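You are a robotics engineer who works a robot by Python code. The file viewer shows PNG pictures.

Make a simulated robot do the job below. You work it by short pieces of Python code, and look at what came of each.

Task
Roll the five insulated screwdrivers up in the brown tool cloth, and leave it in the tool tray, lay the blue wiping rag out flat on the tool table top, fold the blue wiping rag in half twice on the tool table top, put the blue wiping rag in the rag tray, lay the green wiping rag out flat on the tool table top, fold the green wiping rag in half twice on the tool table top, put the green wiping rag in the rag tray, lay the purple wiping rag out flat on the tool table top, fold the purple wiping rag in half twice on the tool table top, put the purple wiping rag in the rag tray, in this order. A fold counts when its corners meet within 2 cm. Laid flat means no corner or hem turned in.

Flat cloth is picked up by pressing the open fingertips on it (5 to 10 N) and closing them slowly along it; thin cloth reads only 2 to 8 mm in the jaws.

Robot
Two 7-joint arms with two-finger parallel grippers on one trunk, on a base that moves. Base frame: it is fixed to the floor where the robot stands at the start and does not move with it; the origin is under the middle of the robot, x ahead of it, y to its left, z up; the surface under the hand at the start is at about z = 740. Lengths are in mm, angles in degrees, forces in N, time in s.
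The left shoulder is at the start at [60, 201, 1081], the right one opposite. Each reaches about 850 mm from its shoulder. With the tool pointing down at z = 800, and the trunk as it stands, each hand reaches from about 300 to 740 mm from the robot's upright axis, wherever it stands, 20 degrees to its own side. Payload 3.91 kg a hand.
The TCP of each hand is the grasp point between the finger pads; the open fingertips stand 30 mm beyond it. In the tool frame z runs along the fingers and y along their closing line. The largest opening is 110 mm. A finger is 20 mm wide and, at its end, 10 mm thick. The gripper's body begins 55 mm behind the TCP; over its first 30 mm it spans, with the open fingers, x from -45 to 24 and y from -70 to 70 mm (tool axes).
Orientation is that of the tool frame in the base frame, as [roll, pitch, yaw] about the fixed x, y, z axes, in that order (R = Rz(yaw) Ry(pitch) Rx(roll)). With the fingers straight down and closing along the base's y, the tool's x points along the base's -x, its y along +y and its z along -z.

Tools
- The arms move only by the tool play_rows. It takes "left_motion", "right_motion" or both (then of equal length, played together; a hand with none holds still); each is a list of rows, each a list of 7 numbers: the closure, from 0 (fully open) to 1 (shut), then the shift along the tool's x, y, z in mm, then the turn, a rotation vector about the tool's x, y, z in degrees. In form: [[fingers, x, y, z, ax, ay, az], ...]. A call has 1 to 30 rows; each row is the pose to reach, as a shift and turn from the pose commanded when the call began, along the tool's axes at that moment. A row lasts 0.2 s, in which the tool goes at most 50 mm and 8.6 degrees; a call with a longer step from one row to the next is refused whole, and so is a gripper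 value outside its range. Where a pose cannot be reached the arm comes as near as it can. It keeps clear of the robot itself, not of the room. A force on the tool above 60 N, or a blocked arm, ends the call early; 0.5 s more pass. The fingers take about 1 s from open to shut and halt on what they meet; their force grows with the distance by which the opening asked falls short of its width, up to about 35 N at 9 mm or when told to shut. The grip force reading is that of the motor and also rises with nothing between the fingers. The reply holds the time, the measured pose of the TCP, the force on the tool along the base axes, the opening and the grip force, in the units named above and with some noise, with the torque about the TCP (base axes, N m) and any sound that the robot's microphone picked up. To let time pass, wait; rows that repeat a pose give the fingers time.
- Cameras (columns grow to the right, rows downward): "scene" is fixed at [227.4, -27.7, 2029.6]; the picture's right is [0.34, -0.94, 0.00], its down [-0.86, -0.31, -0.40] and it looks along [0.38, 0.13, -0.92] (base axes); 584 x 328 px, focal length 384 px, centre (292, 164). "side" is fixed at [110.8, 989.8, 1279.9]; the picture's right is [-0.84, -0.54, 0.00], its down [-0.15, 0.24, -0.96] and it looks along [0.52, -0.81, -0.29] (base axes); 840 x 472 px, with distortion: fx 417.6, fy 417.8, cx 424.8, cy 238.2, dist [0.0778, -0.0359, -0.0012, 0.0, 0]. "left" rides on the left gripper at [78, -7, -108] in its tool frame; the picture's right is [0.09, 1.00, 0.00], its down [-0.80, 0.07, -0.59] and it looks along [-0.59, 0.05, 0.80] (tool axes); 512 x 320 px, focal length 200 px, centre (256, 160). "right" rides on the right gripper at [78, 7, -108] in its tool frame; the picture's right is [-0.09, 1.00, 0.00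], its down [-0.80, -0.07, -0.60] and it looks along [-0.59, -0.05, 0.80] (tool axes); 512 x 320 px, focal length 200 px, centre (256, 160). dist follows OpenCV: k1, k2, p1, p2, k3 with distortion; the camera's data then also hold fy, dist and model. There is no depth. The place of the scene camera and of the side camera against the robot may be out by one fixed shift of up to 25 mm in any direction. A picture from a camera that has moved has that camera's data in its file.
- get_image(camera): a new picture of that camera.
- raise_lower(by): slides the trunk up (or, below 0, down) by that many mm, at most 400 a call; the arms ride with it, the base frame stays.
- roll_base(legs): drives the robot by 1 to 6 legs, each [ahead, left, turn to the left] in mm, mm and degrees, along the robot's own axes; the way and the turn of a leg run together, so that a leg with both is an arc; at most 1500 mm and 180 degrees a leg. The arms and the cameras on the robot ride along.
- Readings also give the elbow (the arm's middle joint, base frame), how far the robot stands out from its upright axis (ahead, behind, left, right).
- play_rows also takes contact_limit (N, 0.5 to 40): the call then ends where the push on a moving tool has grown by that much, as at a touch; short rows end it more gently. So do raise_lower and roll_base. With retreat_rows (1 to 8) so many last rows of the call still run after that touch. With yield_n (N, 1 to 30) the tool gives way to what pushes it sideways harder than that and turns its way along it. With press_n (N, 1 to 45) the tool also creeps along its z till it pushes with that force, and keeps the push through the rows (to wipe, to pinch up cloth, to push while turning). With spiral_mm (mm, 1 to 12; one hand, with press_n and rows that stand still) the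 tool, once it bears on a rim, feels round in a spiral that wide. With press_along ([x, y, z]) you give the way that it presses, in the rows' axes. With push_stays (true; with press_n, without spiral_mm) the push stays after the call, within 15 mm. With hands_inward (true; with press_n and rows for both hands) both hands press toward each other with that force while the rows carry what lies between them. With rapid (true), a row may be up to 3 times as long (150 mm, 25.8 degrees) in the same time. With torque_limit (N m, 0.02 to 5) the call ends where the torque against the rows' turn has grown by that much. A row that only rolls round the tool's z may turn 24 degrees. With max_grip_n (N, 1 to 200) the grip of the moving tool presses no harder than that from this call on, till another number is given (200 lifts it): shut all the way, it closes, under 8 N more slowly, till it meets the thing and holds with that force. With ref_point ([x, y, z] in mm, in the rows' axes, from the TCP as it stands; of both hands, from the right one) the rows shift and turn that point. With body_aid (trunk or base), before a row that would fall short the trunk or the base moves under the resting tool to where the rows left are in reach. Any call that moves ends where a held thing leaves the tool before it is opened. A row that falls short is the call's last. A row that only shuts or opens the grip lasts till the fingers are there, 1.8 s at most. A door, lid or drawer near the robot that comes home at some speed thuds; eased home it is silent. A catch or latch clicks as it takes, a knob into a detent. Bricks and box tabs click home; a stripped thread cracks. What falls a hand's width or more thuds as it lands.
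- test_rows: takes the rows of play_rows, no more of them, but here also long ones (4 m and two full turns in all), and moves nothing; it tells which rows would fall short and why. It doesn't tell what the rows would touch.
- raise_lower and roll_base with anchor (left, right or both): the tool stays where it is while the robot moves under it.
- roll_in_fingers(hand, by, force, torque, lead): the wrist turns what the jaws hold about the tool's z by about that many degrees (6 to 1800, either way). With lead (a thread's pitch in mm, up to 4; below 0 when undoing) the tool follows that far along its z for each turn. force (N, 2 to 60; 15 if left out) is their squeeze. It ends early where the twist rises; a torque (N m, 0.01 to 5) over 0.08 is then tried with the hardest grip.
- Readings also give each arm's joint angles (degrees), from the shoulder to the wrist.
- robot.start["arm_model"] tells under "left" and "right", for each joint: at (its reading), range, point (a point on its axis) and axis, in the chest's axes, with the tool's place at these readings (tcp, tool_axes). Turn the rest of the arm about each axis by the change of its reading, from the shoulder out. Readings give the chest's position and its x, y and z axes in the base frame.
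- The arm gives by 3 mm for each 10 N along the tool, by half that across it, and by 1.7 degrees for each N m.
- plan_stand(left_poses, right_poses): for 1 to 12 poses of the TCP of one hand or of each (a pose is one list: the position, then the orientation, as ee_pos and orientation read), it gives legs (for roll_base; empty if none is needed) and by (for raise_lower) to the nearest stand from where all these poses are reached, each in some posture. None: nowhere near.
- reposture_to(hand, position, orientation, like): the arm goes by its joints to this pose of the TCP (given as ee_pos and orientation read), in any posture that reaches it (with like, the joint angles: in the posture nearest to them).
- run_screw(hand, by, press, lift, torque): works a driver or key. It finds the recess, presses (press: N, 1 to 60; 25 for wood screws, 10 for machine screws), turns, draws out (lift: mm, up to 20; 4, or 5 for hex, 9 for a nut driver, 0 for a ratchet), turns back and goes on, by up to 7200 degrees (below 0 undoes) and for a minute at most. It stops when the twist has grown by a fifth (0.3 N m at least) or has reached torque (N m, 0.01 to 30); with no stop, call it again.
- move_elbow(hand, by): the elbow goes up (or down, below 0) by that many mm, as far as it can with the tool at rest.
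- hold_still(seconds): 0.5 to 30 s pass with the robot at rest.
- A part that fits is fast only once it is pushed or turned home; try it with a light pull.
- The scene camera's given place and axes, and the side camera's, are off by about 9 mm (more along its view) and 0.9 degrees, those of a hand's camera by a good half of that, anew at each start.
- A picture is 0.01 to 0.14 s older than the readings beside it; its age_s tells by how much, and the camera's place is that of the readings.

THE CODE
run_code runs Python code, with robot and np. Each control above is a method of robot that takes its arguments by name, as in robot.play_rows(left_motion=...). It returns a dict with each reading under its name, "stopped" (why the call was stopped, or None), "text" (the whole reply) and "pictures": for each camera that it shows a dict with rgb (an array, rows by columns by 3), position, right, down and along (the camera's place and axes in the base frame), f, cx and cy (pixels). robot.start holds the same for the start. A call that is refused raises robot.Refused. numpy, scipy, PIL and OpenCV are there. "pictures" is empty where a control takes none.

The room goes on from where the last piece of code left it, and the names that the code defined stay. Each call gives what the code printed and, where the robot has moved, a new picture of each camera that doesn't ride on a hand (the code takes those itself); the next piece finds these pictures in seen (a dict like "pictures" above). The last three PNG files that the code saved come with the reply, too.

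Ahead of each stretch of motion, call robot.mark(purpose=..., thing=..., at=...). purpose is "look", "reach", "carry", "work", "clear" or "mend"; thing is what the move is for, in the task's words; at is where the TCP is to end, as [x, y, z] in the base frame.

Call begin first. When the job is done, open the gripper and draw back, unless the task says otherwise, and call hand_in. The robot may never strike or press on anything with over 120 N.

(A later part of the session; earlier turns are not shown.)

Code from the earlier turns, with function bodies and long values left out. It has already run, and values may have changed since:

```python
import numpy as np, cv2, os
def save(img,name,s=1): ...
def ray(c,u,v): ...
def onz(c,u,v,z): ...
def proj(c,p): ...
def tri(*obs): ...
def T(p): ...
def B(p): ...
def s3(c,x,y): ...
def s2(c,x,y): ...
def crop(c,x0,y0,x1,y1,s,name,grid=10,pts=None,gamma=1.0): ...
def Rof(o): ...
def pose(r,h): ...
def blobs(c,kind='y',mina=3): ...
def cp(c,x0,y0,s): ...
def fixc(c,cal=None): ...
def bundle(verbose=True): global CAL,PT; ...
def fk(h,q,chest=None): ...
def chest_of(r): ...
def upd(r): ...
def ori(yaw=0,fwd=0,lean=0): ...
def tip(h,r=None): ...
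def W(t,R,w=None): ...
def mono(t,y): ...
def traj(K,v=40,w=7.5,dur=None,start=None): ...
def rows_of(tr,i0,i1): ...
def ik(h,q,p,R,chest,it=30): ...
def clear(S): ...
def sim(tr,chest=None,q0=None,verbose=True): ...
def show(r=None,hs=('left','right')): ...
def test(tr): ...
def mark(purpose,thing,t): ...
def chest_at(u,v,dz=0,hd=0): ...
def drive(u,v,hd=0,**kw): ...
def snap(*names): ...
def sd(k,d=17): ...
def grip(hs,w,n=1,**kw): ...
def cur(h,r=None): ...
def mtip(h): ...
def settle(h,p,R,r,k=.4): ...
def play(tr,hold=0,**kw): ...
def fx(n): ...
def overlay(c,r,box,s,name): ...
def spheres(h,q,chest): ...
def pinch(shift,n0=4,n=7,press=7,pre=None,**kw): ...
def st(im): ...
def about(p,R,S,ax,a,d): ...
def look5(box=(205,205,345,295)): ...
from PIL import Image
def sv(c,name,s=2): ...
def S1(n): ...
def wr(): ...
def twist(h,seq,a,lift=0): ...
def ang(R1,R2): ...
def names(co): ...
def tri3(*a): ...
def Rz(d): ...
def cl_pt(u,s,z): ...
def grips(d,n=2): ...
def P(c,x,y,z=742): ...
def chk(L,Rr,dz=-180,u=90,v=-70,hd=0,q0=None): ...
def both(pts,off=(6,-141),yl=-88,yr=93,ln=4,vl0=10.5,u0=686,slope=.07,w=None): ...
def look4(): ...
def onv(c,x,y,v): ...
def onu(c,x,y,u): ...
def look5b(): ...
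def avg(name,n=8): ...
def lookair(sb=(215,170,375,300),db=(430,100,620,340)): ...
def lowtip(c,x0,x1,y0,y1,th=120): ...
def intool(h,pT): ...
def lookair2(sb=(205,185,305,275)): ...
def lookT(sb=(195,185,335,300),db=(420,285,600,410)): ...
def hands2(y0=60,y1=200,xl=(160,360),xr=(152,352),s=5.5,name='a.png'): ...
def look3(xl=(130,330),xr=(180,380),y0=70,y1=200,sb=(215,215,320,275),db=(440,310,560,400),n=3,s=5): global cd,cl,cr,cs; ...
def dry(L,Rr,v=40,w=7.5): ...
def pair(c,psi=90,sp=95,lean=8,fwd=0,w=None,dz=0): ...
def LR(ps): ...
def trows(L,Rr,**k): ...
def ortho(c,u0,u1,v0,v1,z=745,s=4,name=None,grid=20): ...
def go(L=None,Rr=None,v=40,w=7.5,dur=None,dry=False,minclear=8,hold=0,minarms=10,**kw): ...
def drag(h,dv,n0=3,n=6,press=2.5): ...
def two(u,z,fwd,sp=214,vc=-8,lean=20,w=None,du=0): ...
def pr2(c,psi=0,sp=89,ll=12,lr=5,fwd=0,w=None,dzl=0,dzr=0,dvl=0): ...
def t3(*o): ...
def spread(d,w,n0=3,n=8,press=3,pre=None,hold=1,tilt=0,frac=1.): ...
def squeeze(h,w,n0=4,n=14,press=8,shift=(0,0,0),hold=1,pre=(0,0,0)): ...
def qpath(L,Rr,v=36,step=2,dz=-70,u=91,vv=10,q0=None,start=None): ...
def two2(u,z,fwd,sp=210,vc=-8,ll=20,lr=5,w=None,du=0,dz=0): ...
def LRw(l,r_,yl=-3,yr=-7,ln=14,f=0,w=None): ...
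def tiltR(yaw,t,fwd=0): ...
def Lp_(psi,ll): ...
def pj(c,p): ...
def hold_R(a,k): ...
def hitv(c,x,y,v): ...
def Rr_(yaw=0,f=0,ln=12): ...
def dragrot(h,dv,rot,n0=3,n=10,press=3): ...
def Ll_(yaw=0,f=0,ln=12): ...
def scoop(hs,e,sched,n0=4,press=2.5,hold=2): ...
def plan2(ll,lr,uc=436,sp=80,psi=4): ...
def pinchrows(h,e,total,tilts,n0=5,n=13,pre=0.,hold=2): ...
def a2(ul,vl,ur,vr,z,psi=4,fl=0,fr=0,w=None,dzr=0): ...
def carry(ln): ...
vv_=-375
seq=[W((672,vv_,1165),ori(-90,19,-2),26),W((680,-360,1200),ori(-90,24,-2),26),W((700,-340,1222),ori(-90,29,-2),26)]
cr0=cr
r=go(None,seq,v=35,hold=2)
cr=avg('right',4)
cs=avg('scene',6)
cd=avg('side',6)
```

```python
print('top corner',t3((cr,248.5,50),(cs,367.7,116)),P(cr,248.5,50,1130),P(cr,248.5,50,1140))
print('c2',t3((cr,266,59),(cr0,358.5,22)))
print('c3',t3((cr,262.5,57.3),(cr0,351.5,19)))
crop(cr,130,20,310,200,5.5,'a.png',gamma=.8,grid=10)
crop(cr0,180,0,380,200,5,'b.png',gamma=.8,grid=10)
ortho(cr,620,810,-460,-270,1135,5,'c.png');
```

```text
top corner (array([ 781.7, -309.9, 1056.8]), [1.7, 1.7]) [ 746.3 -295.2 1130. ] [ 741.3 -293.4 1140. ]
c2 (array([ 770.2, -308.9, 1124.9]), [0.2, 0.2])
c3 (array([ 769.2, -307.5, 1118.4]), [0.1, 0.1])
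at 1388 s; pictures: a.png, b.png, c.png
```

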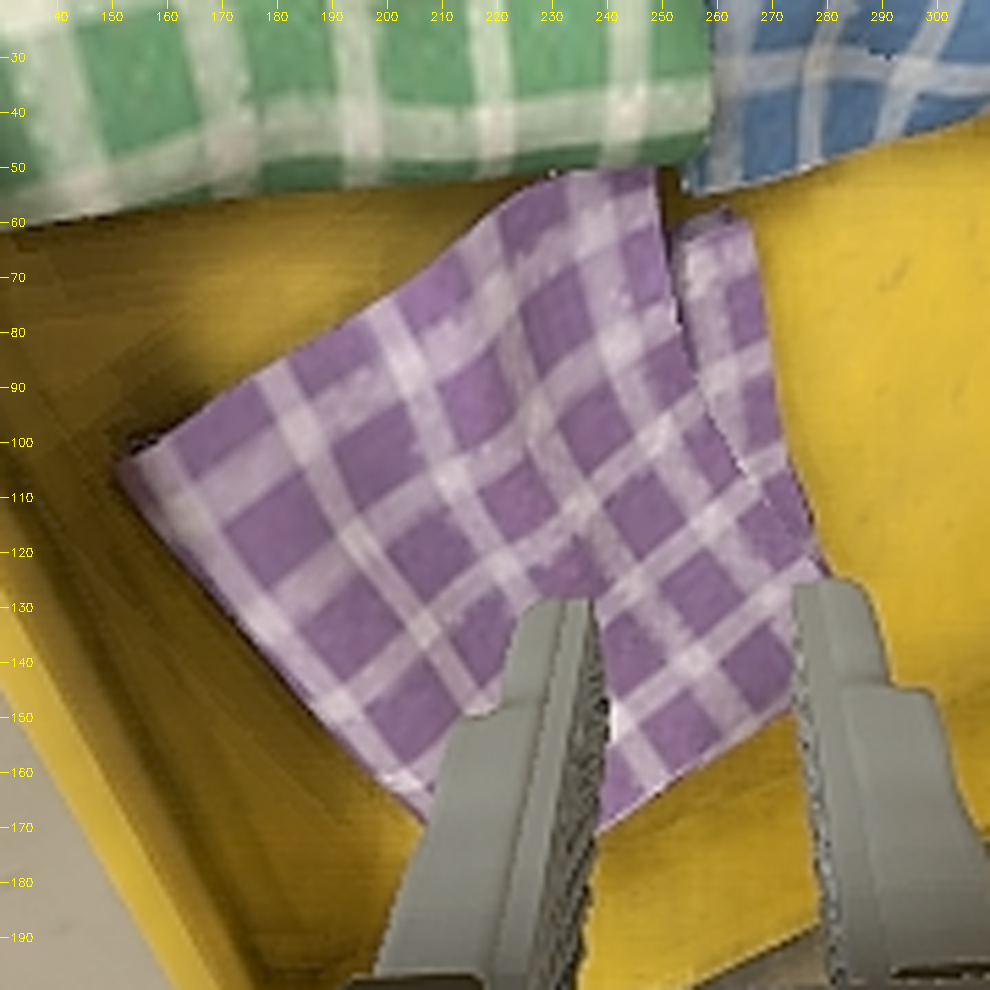

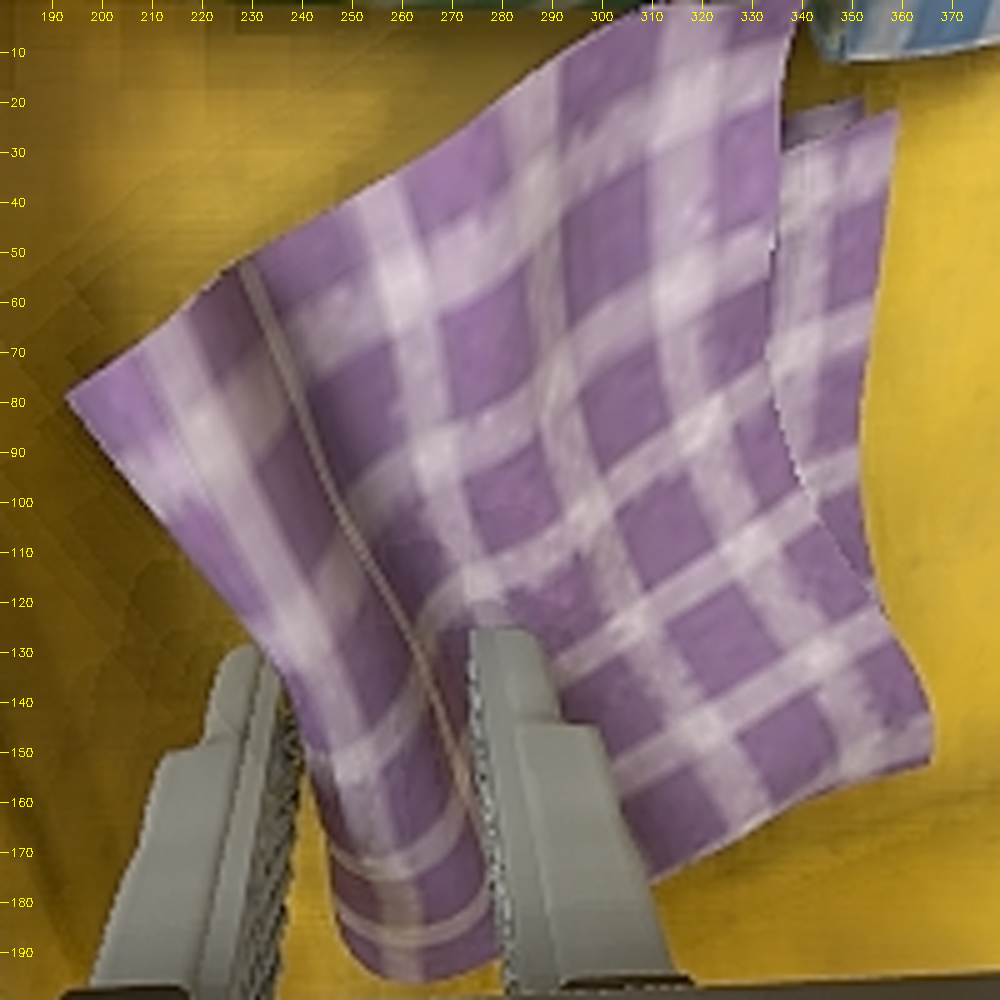

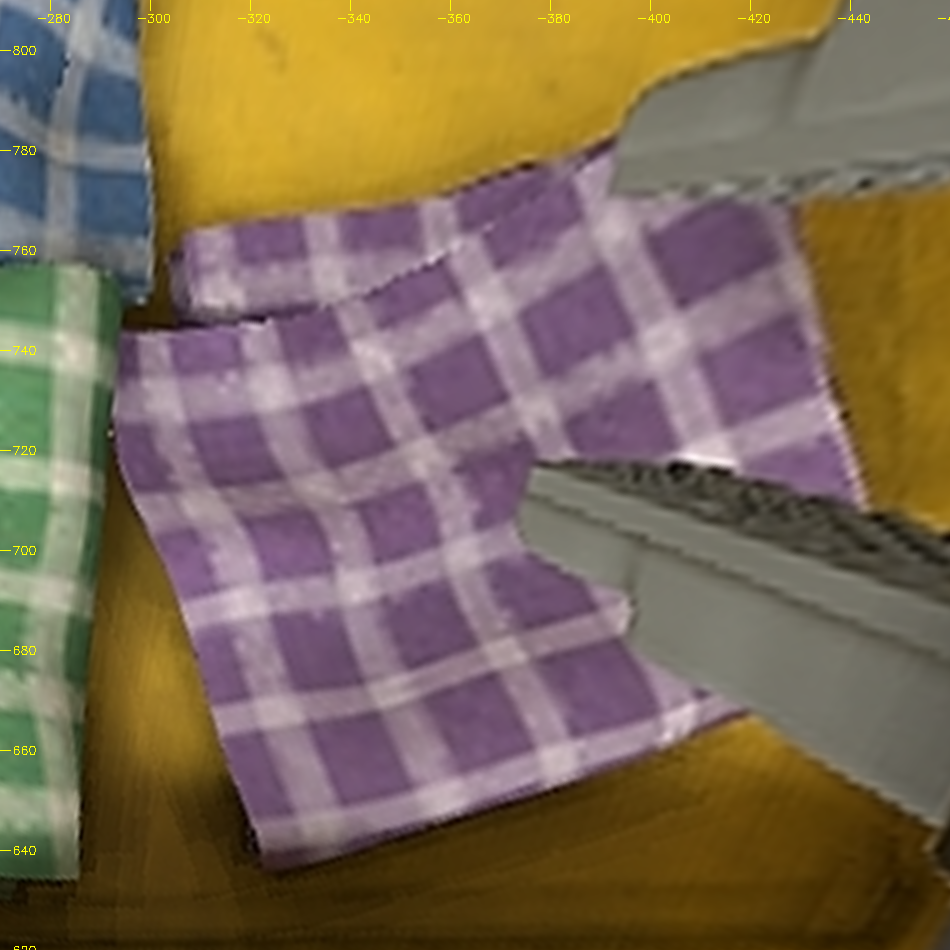

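```python
M=[[((316,17),(238,63)),((319,54),(243,82)),((323,83),(250,98)),((332,109),(259,113)),((344,132),(270,128))],
[((288,34),(221,73)),((290,74),(227,93)),((297,102),(235,111)),((305,125),(244,126)),((321,145),(255,139.5))],
[((260,56),(204,87)),((267,91),(212,107)),((275,116),(221,122))]]
for row in M:
    ps=[t3((cr0,*a),(cr,*b)) for a,b in row]
    for p in ps: print(p)
    print('  steps',[round(float(np.linalg.norm(ps[i+1][0]-ps[i][0])),1) for i in range(len(ps)-1)])
print('second ply', t3((cr0,338,37),(cr,257,68)),t3((cr0,340,70),(cr,260,88)))
print('top hem', t3((cr0,337,10),(cr,249.5,59)),t3((cr0,334,47),(cr,252,78)),t3((cr0,334,76),(cr,256,94)),t3((cr0,343,101),(cr,265,108)))
```

```text
(array([ 730. , -303.2, 1133.1]), [1.7, 1.7])
(array([ 733.9, -324.3, 1133.2]), [0.4, 0.4])
(array([ 741.9, -346.2, 1130.4]), [0.3, 0.3])
(array([ 748.2, -365.6, 1138.4]), [1.2, 1.2])
(array([ 757. , -385.3, 1148.2]), [1.1, 1.1])
  steps [21.5, 23.5, 21.9, 23.7]
(array([ 710.5, -309.9, 1131.8]), [1.0, 1.0])
(array([ 719. , -338.2, 1117.2]), [0.6, 0.6])
(array([ 722.4, -359.5, 1124.8]), [0.6, 0.6])
(array([ 730. , -381.7, 1128. ]), [0.7, 0.7])
(array([ 732.9, -391.2, 1150.7]), [0.2, 0.2])
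  steps [33.0, 22.9, 23.7, 24.8]
(array([ 689.6, -319.3, 1133.3]), [0.6, 0.6])
(array([ 694.3, -344.1, 1129.1]), [0.1, 0.1])
(array([ 702. , -367.5, 1125.1]), [0.5, 0.5])
  steps [25.6, 25.0]
second ply (array([ 763.7, -319.1, 1112.9]), [0.2, 0.2]) (array([ 757.8, -338.9, 1128.4]), [0.7, 0.7])
top hem (array([ 741.3, -300.7, 1138.3]), [1.6, 1.6]) (array([ 743.9, -321.2, 1136. ]), [0.8, 0.8]) (array([ 748. , -341.2, 1135. ]), [0.1, 0.1]) (array([ 755.9, -360. , 1140.7]), [0.8, 0.8])
at 1388 s; pictures: none, as the robot has not moved
```

```python
Rn=ori(-90,26,-2)
seq=[W((716,-325,1175),ori(-90,27,-2),6),W((729,-319,1148),Rn,0),W((732,-319,1138),Rn,0)]
dry(None,seq+[W((755,-331,1131),Rn,0)],25)
mark('mend','purple wiping rag',W((753,-330,1132),Rn)[0])
r=go(None,seq,v=[25,20,10],hold=1);print(tip('right'),r['right_mean force'])
c_a=avg('right',3)
r=dragrot('right',(13,-7,0),0,n0=5,n=5,press=2.5);print(tip('right'),r['right_wrist_force'])
c_b=avg('right',3)
Image.fromarray(np.hstack([crop(c,190,40,350,170,4.2,None,gamma=.8,grid=20) for c in (c_a,c_b)])).save('a.png')
Image.fromarray(np.hstack([ortho(c,680,800,-400,-280,1128,5) for c in (c_a,c_b)])).save('b.png')
```

```text
sim right rows 6 clear (5, 'body-ytray', 6) ikerr 0.2 q [-18.  44. -62.  38.  30.  80.  68.] elbow [ 374. -204. 1264.]
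 arms (271, 'upper/upper', 6)
Traceback (most recent call last):
  File "code532", line 5, in <module>
    r=go(None,seq,v=[25,20,10],hold=1);print(tip('right'),r['right_mean force'])
                                                          ~^^^^^^^^^^^^^^^^^^^^
KeyError: 'right_mean force'
at 1390 s; pictures: scene, side
```

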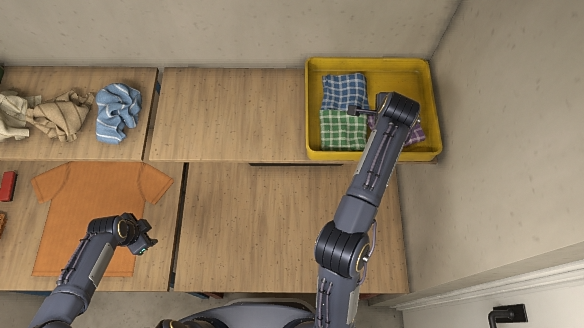

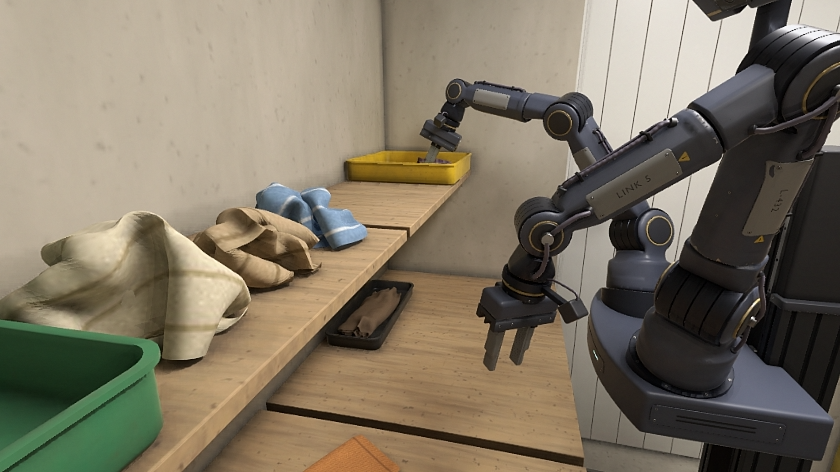

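```python
print(tip('right'))
c_a=avg('right',3)
r=dragrot('right',(13,-7,0),0,n0=5,n=5,press=2.5);print(tip('right'),r['right_wrist_force'],r['stopped'])
c_b=avg('right',3)
Image.fromarray(np.hstack([crop(c,190,40,350,170,4.2,None,gamma=.8,grid=20) for c in (c_a,c_b)])).save('a.png')
Image.fromarray(np.hstack([ortho(c,680,800,-400,-280,1128,5) for c in (c_a,c_b)])).save('b.png')
```

```text
[ 732.38 -319.34 1137.59]
[ 744.33 -326.66 1132.87] [-1.0, -0.1, 2.6] None
at 1392 s; pictures: scene, side, a.png, b.png
```

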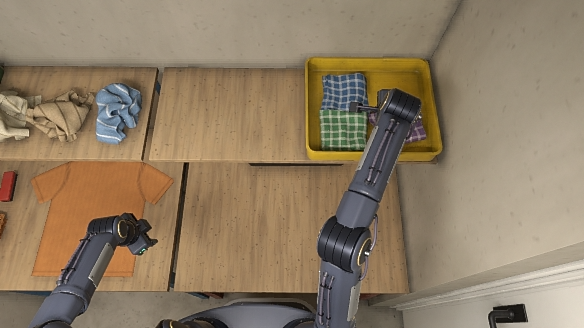

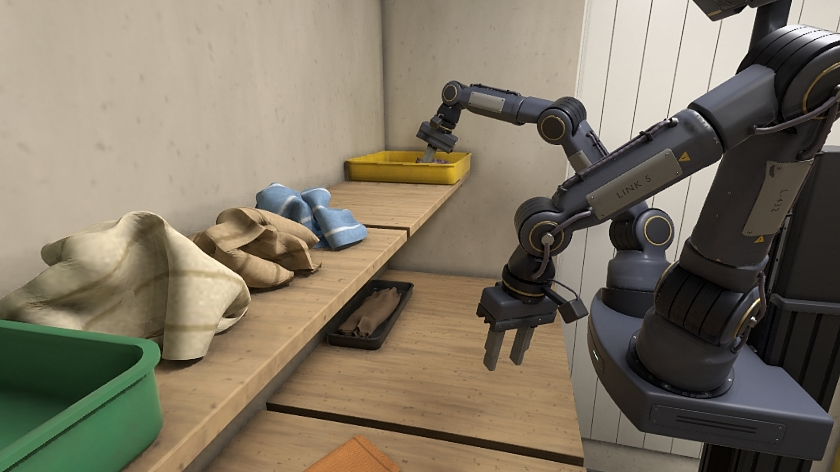

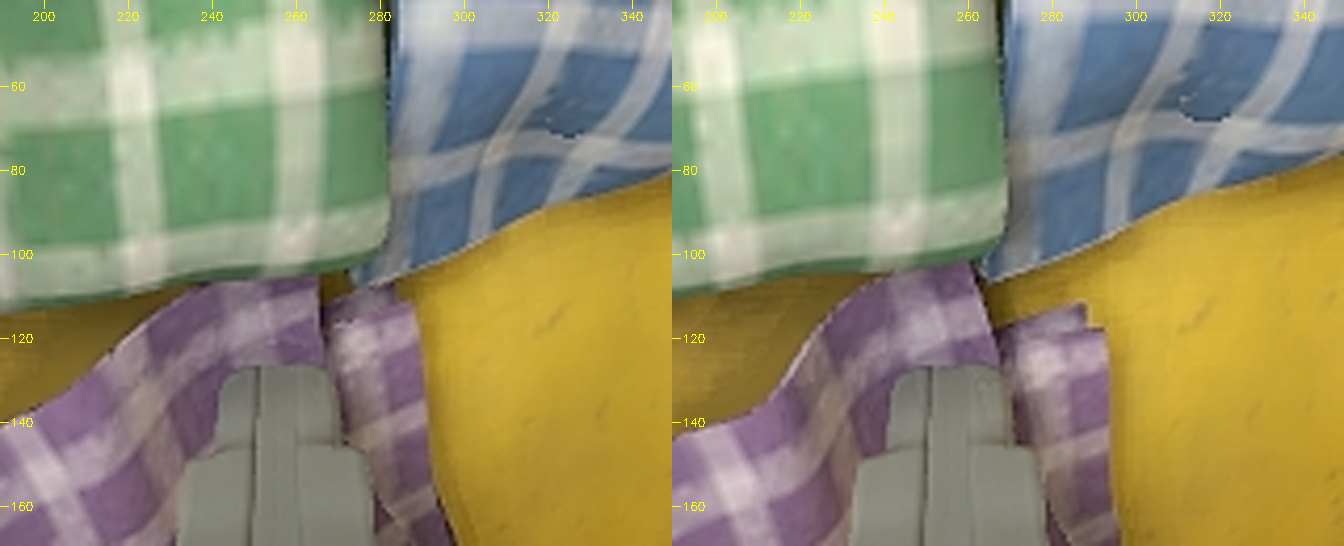

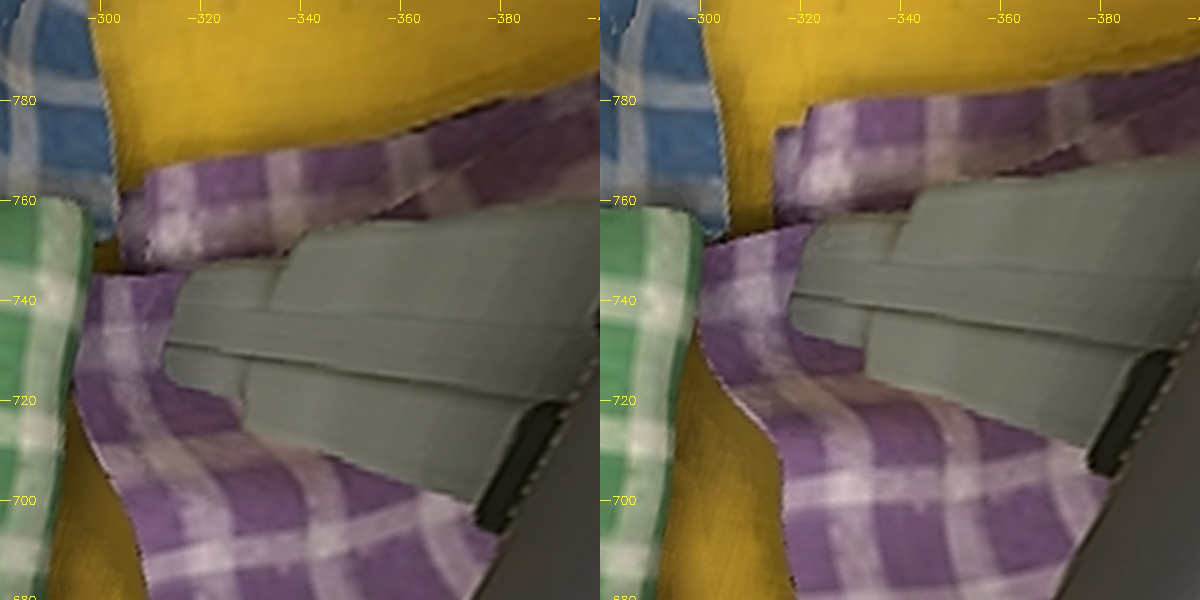

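```python
cs=avg('scene',8);cd=avg('side',6)
crop(cs,355,90,450,165,11,'a.png',grid=5,gamma=.8)
crop(c_b,100,40,440,230,3.3,'b.png',grid=20,gamma=.8)
for xy in [(425.5,141),(420,122),(403,146)]: print([P(cs,*xy,z) for z in (1128,1140)])
```

```text
[array([ 664.2, -444.1, 1128. ]), array([ 658.1, -439.5, 1140. ])]
[array([ 721.8, -436.5, 1128. ]), array([ 715., -432., 1140.])]
[array([ 648.7, -382.7, 1128. ]), array([ 642.8, -378.9, 1140. ])]
at 1392 s; pictures: a.png, b.png
```

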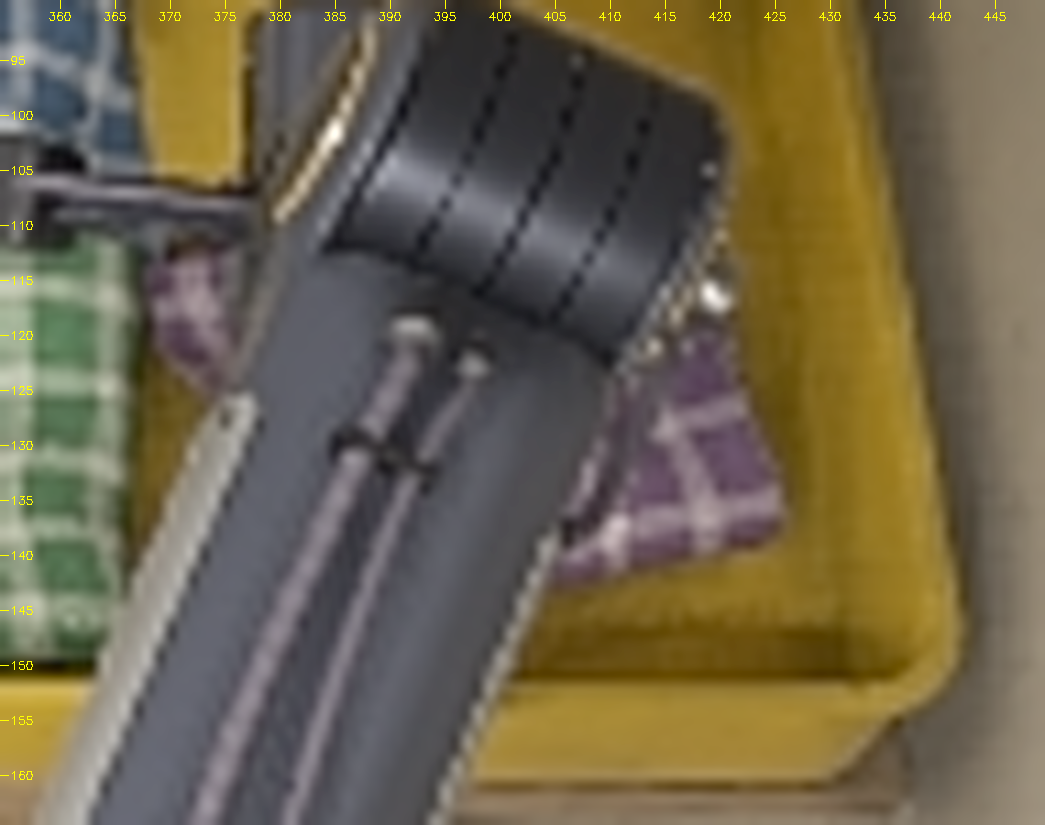

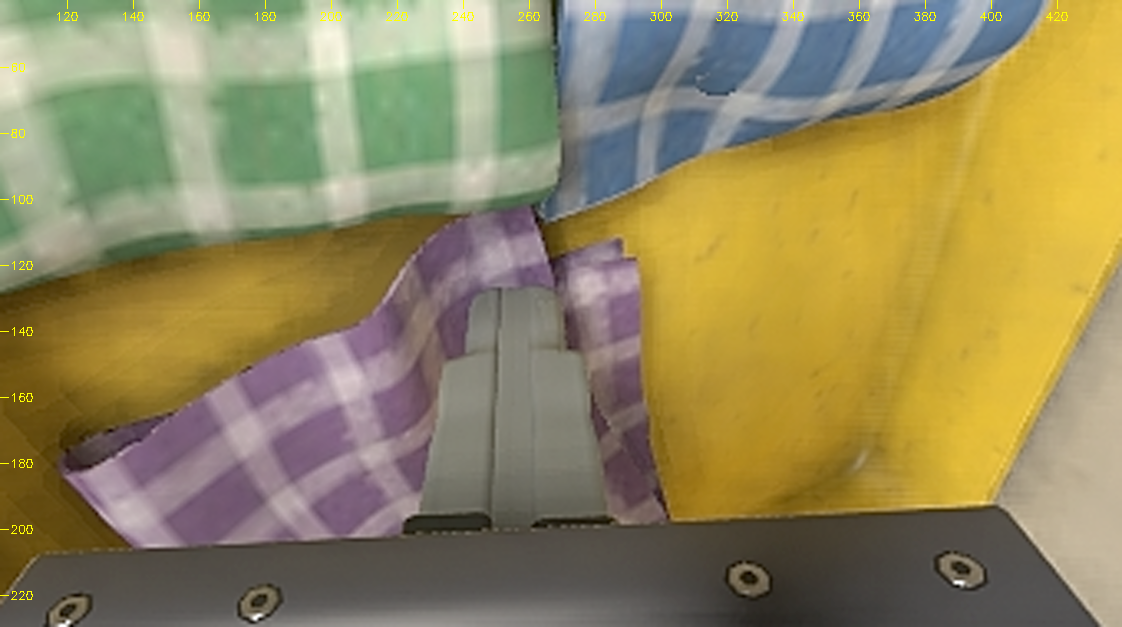

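```python
mark('mend','purple wiping rag',W((747,-341,1132),Rn)[0])
r=dragrot('right',(3,-15,0),0,n0=1,n=5,press=2.5);print(tip('right'),r['right_wrist_force'],r['stopped'])
c_c=avg('right',3)
crop(c_c,100,40,440,230,3.3,'a.png',grid=20,gamma=.8)
Image.fromarray(np.hstack([ortho(c,680,800,-400,-280,1128,5) for c in (c_b,c_c)])).save('b.png')
```

```text
[ 747.99 -342.58 1132.37] [-0.7, 0.9, 2.3] None
at 1394 s; pictures: scene, side, a.png, b.png
```

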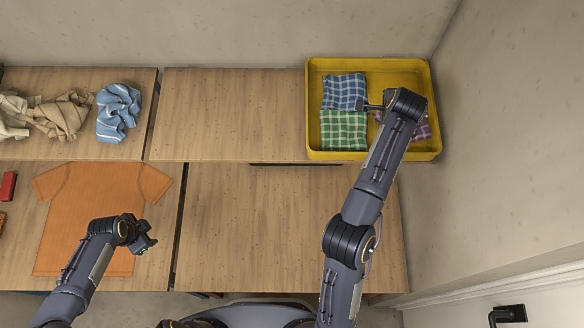

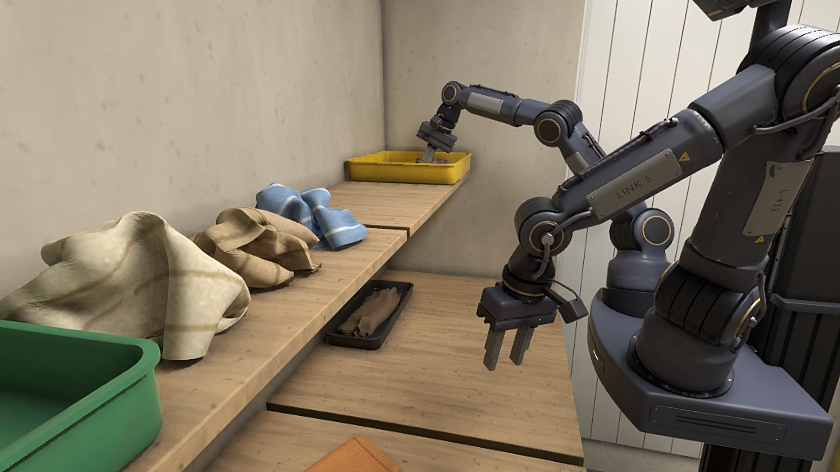

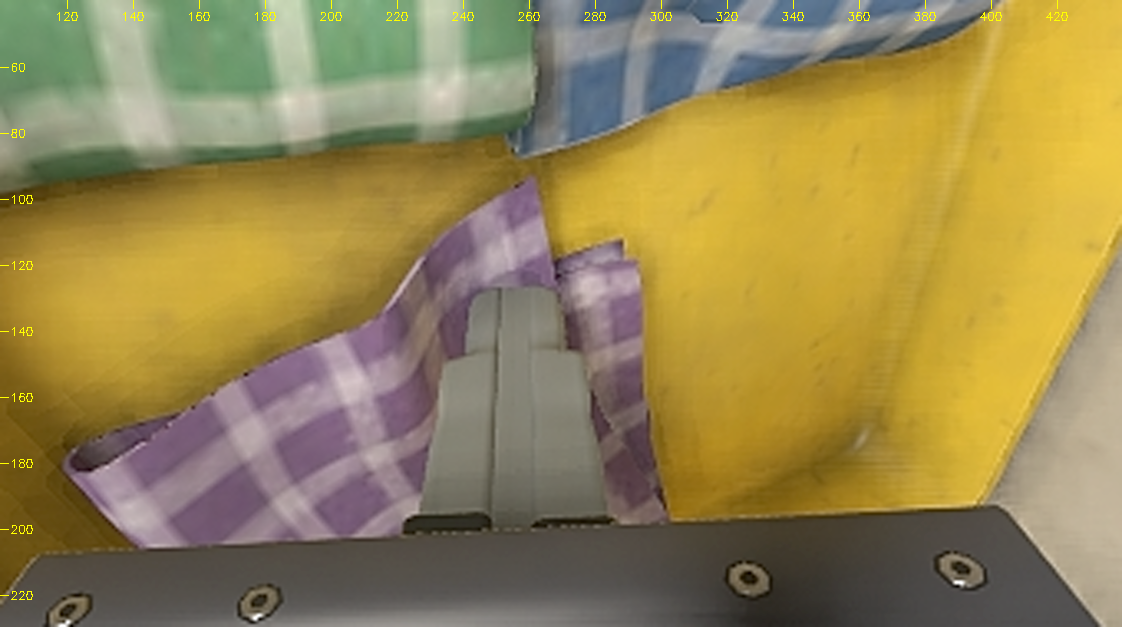

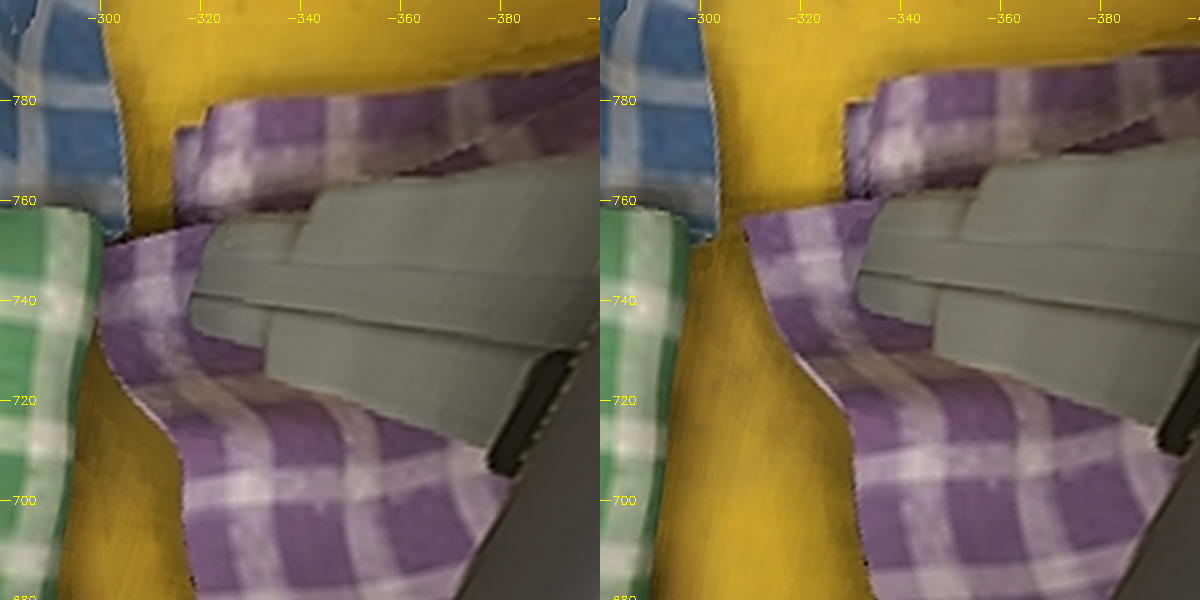

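```python
import time;print(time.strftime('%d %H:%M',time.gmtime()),r['trunk travel left (down, up)'])
Ro=ori(-90,26,-7)
seq=[W((747,-340,1144),ori(-90,26,-3),0),W((750,-320,1146),Ro,0)]
dry(None,seq+[W((776,-320,1131),Ro,0)],12)
mark('mend','purple wiping rag',W((776,-320,1131),Ro)[0])
r=go(None,seq,v=[8,12],hold=2);print(tip('right'))
c_d=avg('right',4)
crop(c_d,100,60,400,230,3.7,'a.png',grid=20,gamma=.8)
Image.fromarray(np.hstack([ortho(c,680,800,-400,-280,1125,5) for c in (c_c,c_d)])).save('b.png')
```

```text
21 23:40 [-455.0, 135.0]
 sim right rows 7 clear (5, 'body-ytray', 7) ikerr 0.2 q [-18.  49. -64.  31.  29.  81.  72.] elbow [ 393. -192. 1247.]
 arms (271, 'upper/upper', 7)
 sim right rows 5 clear (6, 'body-ytray', 0) ikerr 0.1 q [-24.  44. -66.  39.  26.  79.  70.] elbow [ 368. -183. 1270.]
 arms (271, 'upper/upper', 5)
Traceback (most recent call last):
  File "code536", line 6, in <module>
    r=go(None,seq,v=[8,12],hold=2);print(tip('right'))
  File "code248", line 8, in go
    sim(tr);raise RuntimeError('clearance/reach')
            ^^^^^^^^^^^^^^^^^^^^^^^^^^^^^^^^^^^^^
RuntimeError: clearance/reach
at 1394 s; pictures: none, as the robot has not moved
```

```python
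p,R=cur('right')
for y in(-70,):
    for x in(-45,24):
        for z in(-55,-85): print(p+R@[x,y,z])
r=go(None,seq,v=[8,12],hold=2,minclear=3);print(tip('right'))
c_d=avg('right',4)
crop(c_d,100,60,400,230,3.7,'a.png',grid=20,gamma=.8)
Image.fromarray(np.hstack([ortho(c,680,800,-400,-280,1125,5) for c in (c_c,c_d)])).save('b.png')
```

```text
[ 647.   -384.57 1179.14]
[ 633.82 -383.6  1206.08]
[ 648.18 -315.61 1177.22]
[ 635.   -314.63 1204.15]
[ 749.98 -319.91 1146.04]
at 1395 s; pictures: scene, side, a.png, b.png
```

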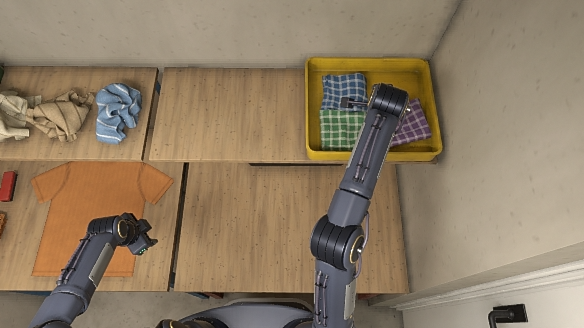

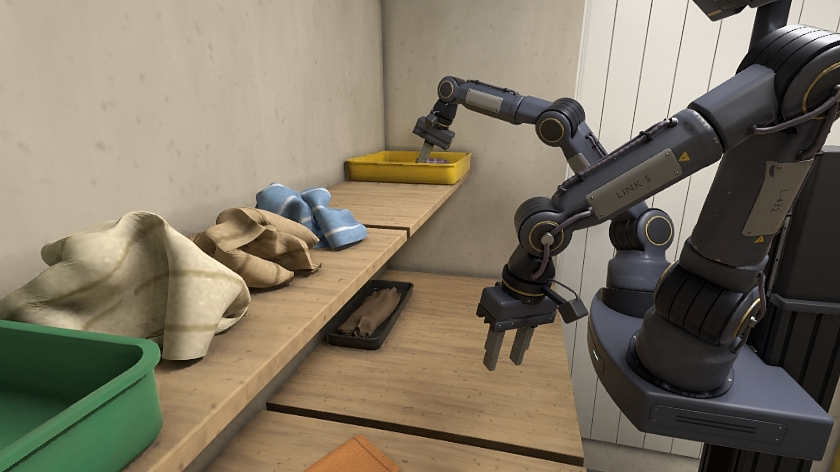

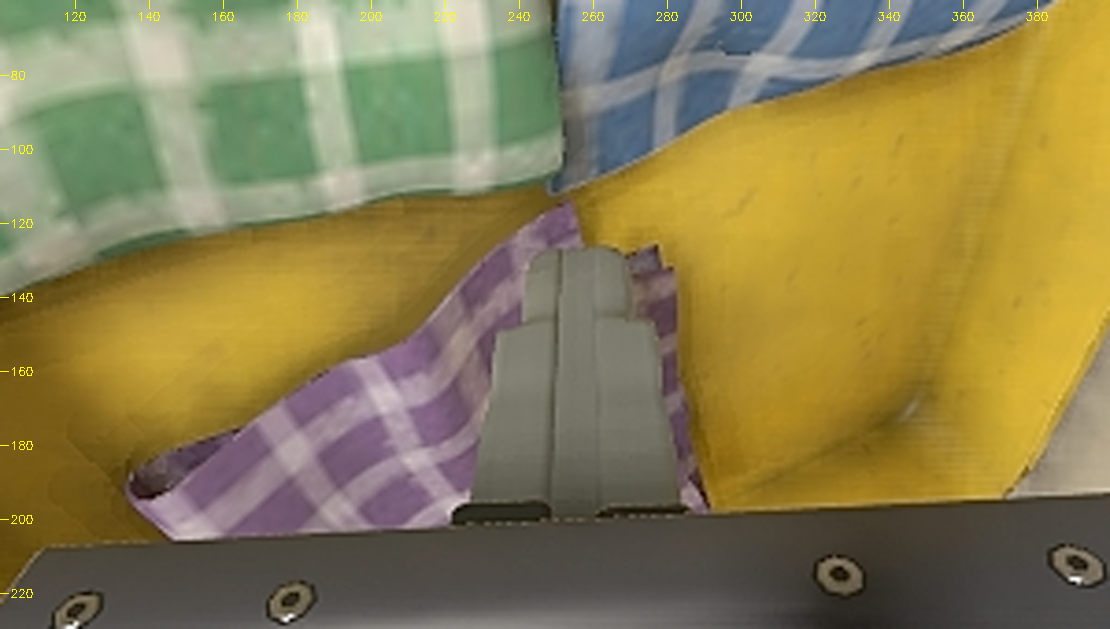

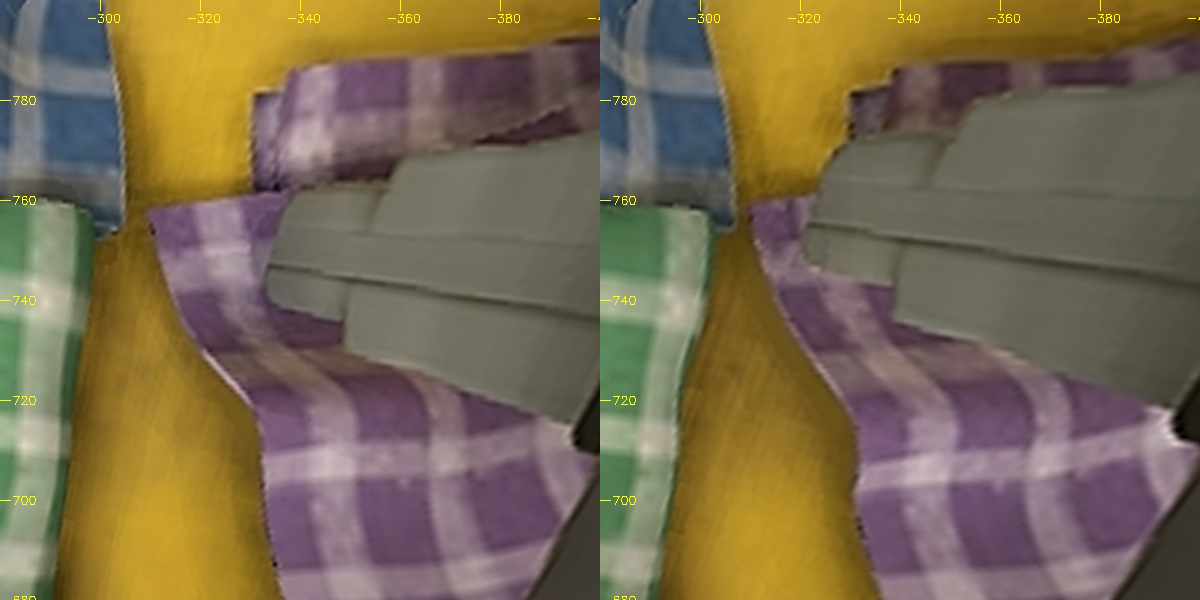

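```python
Ro=ori(-90,27,-4)
r=go(None,[W((757,-318,1134),Ro,0)],v=8,hold=1,minclear=2);print(tip('right'),r['right_wrist_force'])
r=dragrot('right',(14,0,0),0,n0=5,n=5,press=2.5);print(tip('right'),r['right_wrist_force'],r['stopped'])
c_e=avg('right',3)
crop(c_e,100,60,400,230,3.7,'a.png',grid=20,gamma=.8)
Image.fromarray(np.hstack([ortho(c,680,810,-400,-280,1125,5) for c in (c_d,c_e)])).save('b.png')
```

```text
[ 757.01 -317.49 1133.76] [-0.2, 0.7, -0.3]
[ 772.44 -317.92 1129.93] [0.4, -0.5, 1.0] None
at 1399 s; pictures: scene, side, a.png, b.png
```

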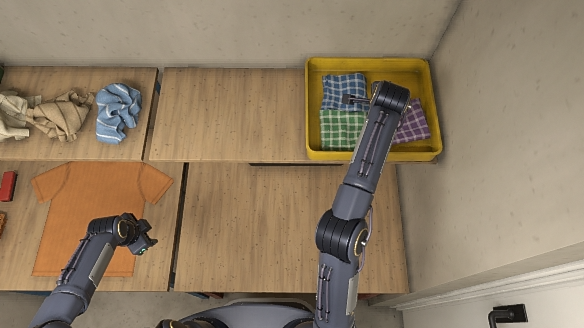

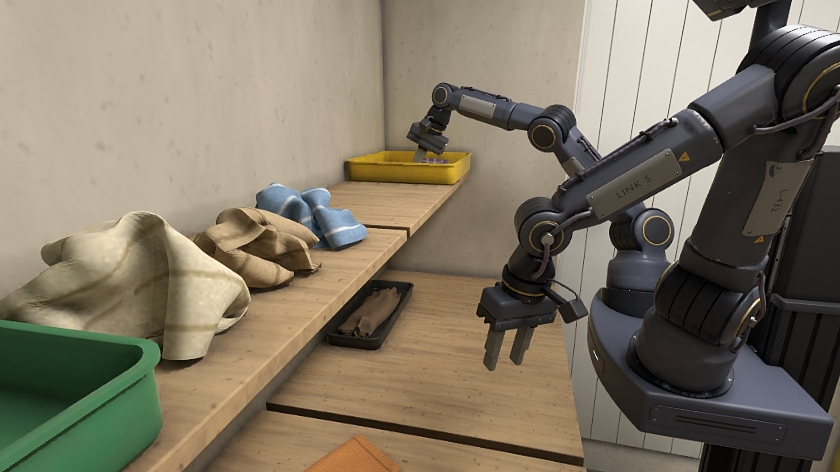

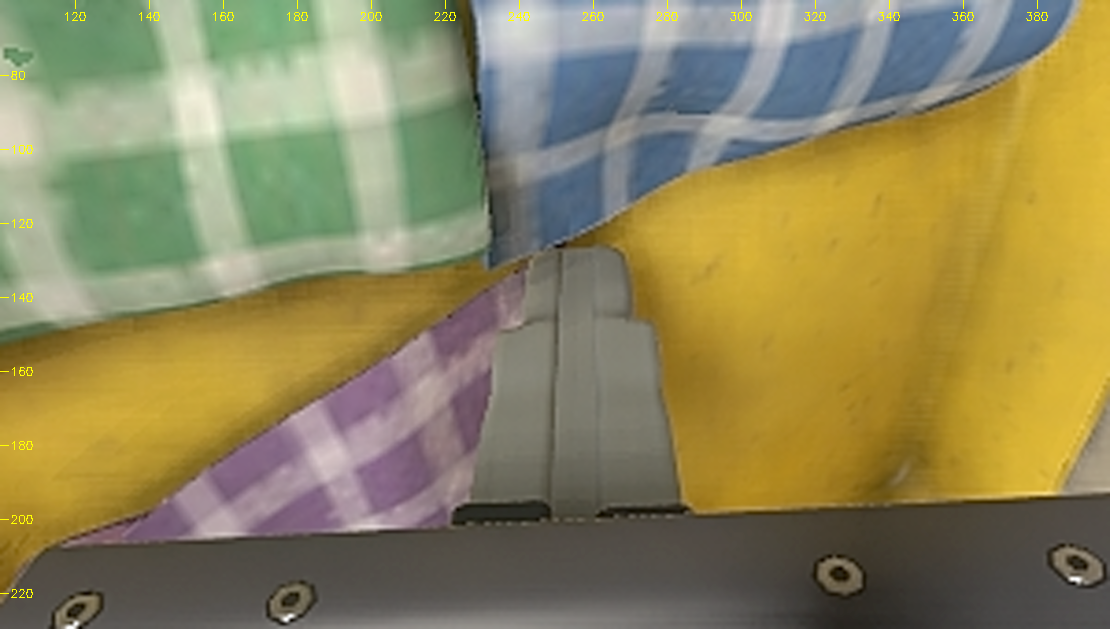

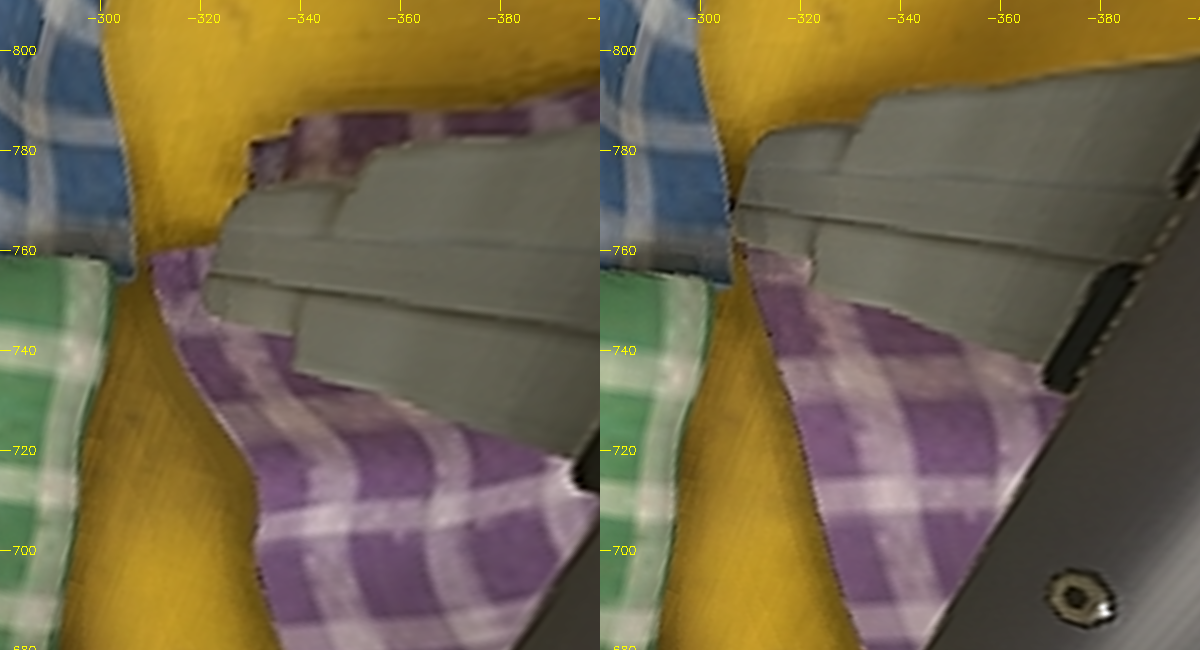

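```python
r=dragrot('right',(12,0,0),0,n0=1,n=5,press=2.8);print(tip('right'),r['right_wrist_force'],r['stopped'])
c_f=avg('right',3)
t=tip('right')
seq=[W(t+[0,0,10],Ro,0),W((782,-332,1156),ori(-90,29,-3),0)]
r=go(None,seq,v=[6,12],hold=3,minclear=2);print(tip('right'))
c_g=avg('right',4);cs=avg('scene',6)
crop(c_g,100,40,400,230,3.7,'a.png',grid=20,gamma=.8)
Image.fromarray(np.hstack([ortho(c,680,820,-400,-280,1125,5) for c in (c_f,c_g)])).save('b.png')
crop(cs,355,85,450,165,11,'c.png',grid=5,gamma=.8);
```

```text
[ 782.6  -315.52 1129.91] [-0.6, -0.5, 4.4] None
[ 783.16 -332.6  1154.79]
at 1402 s; pictures: scene, side, a.png, b.png, c.png
```

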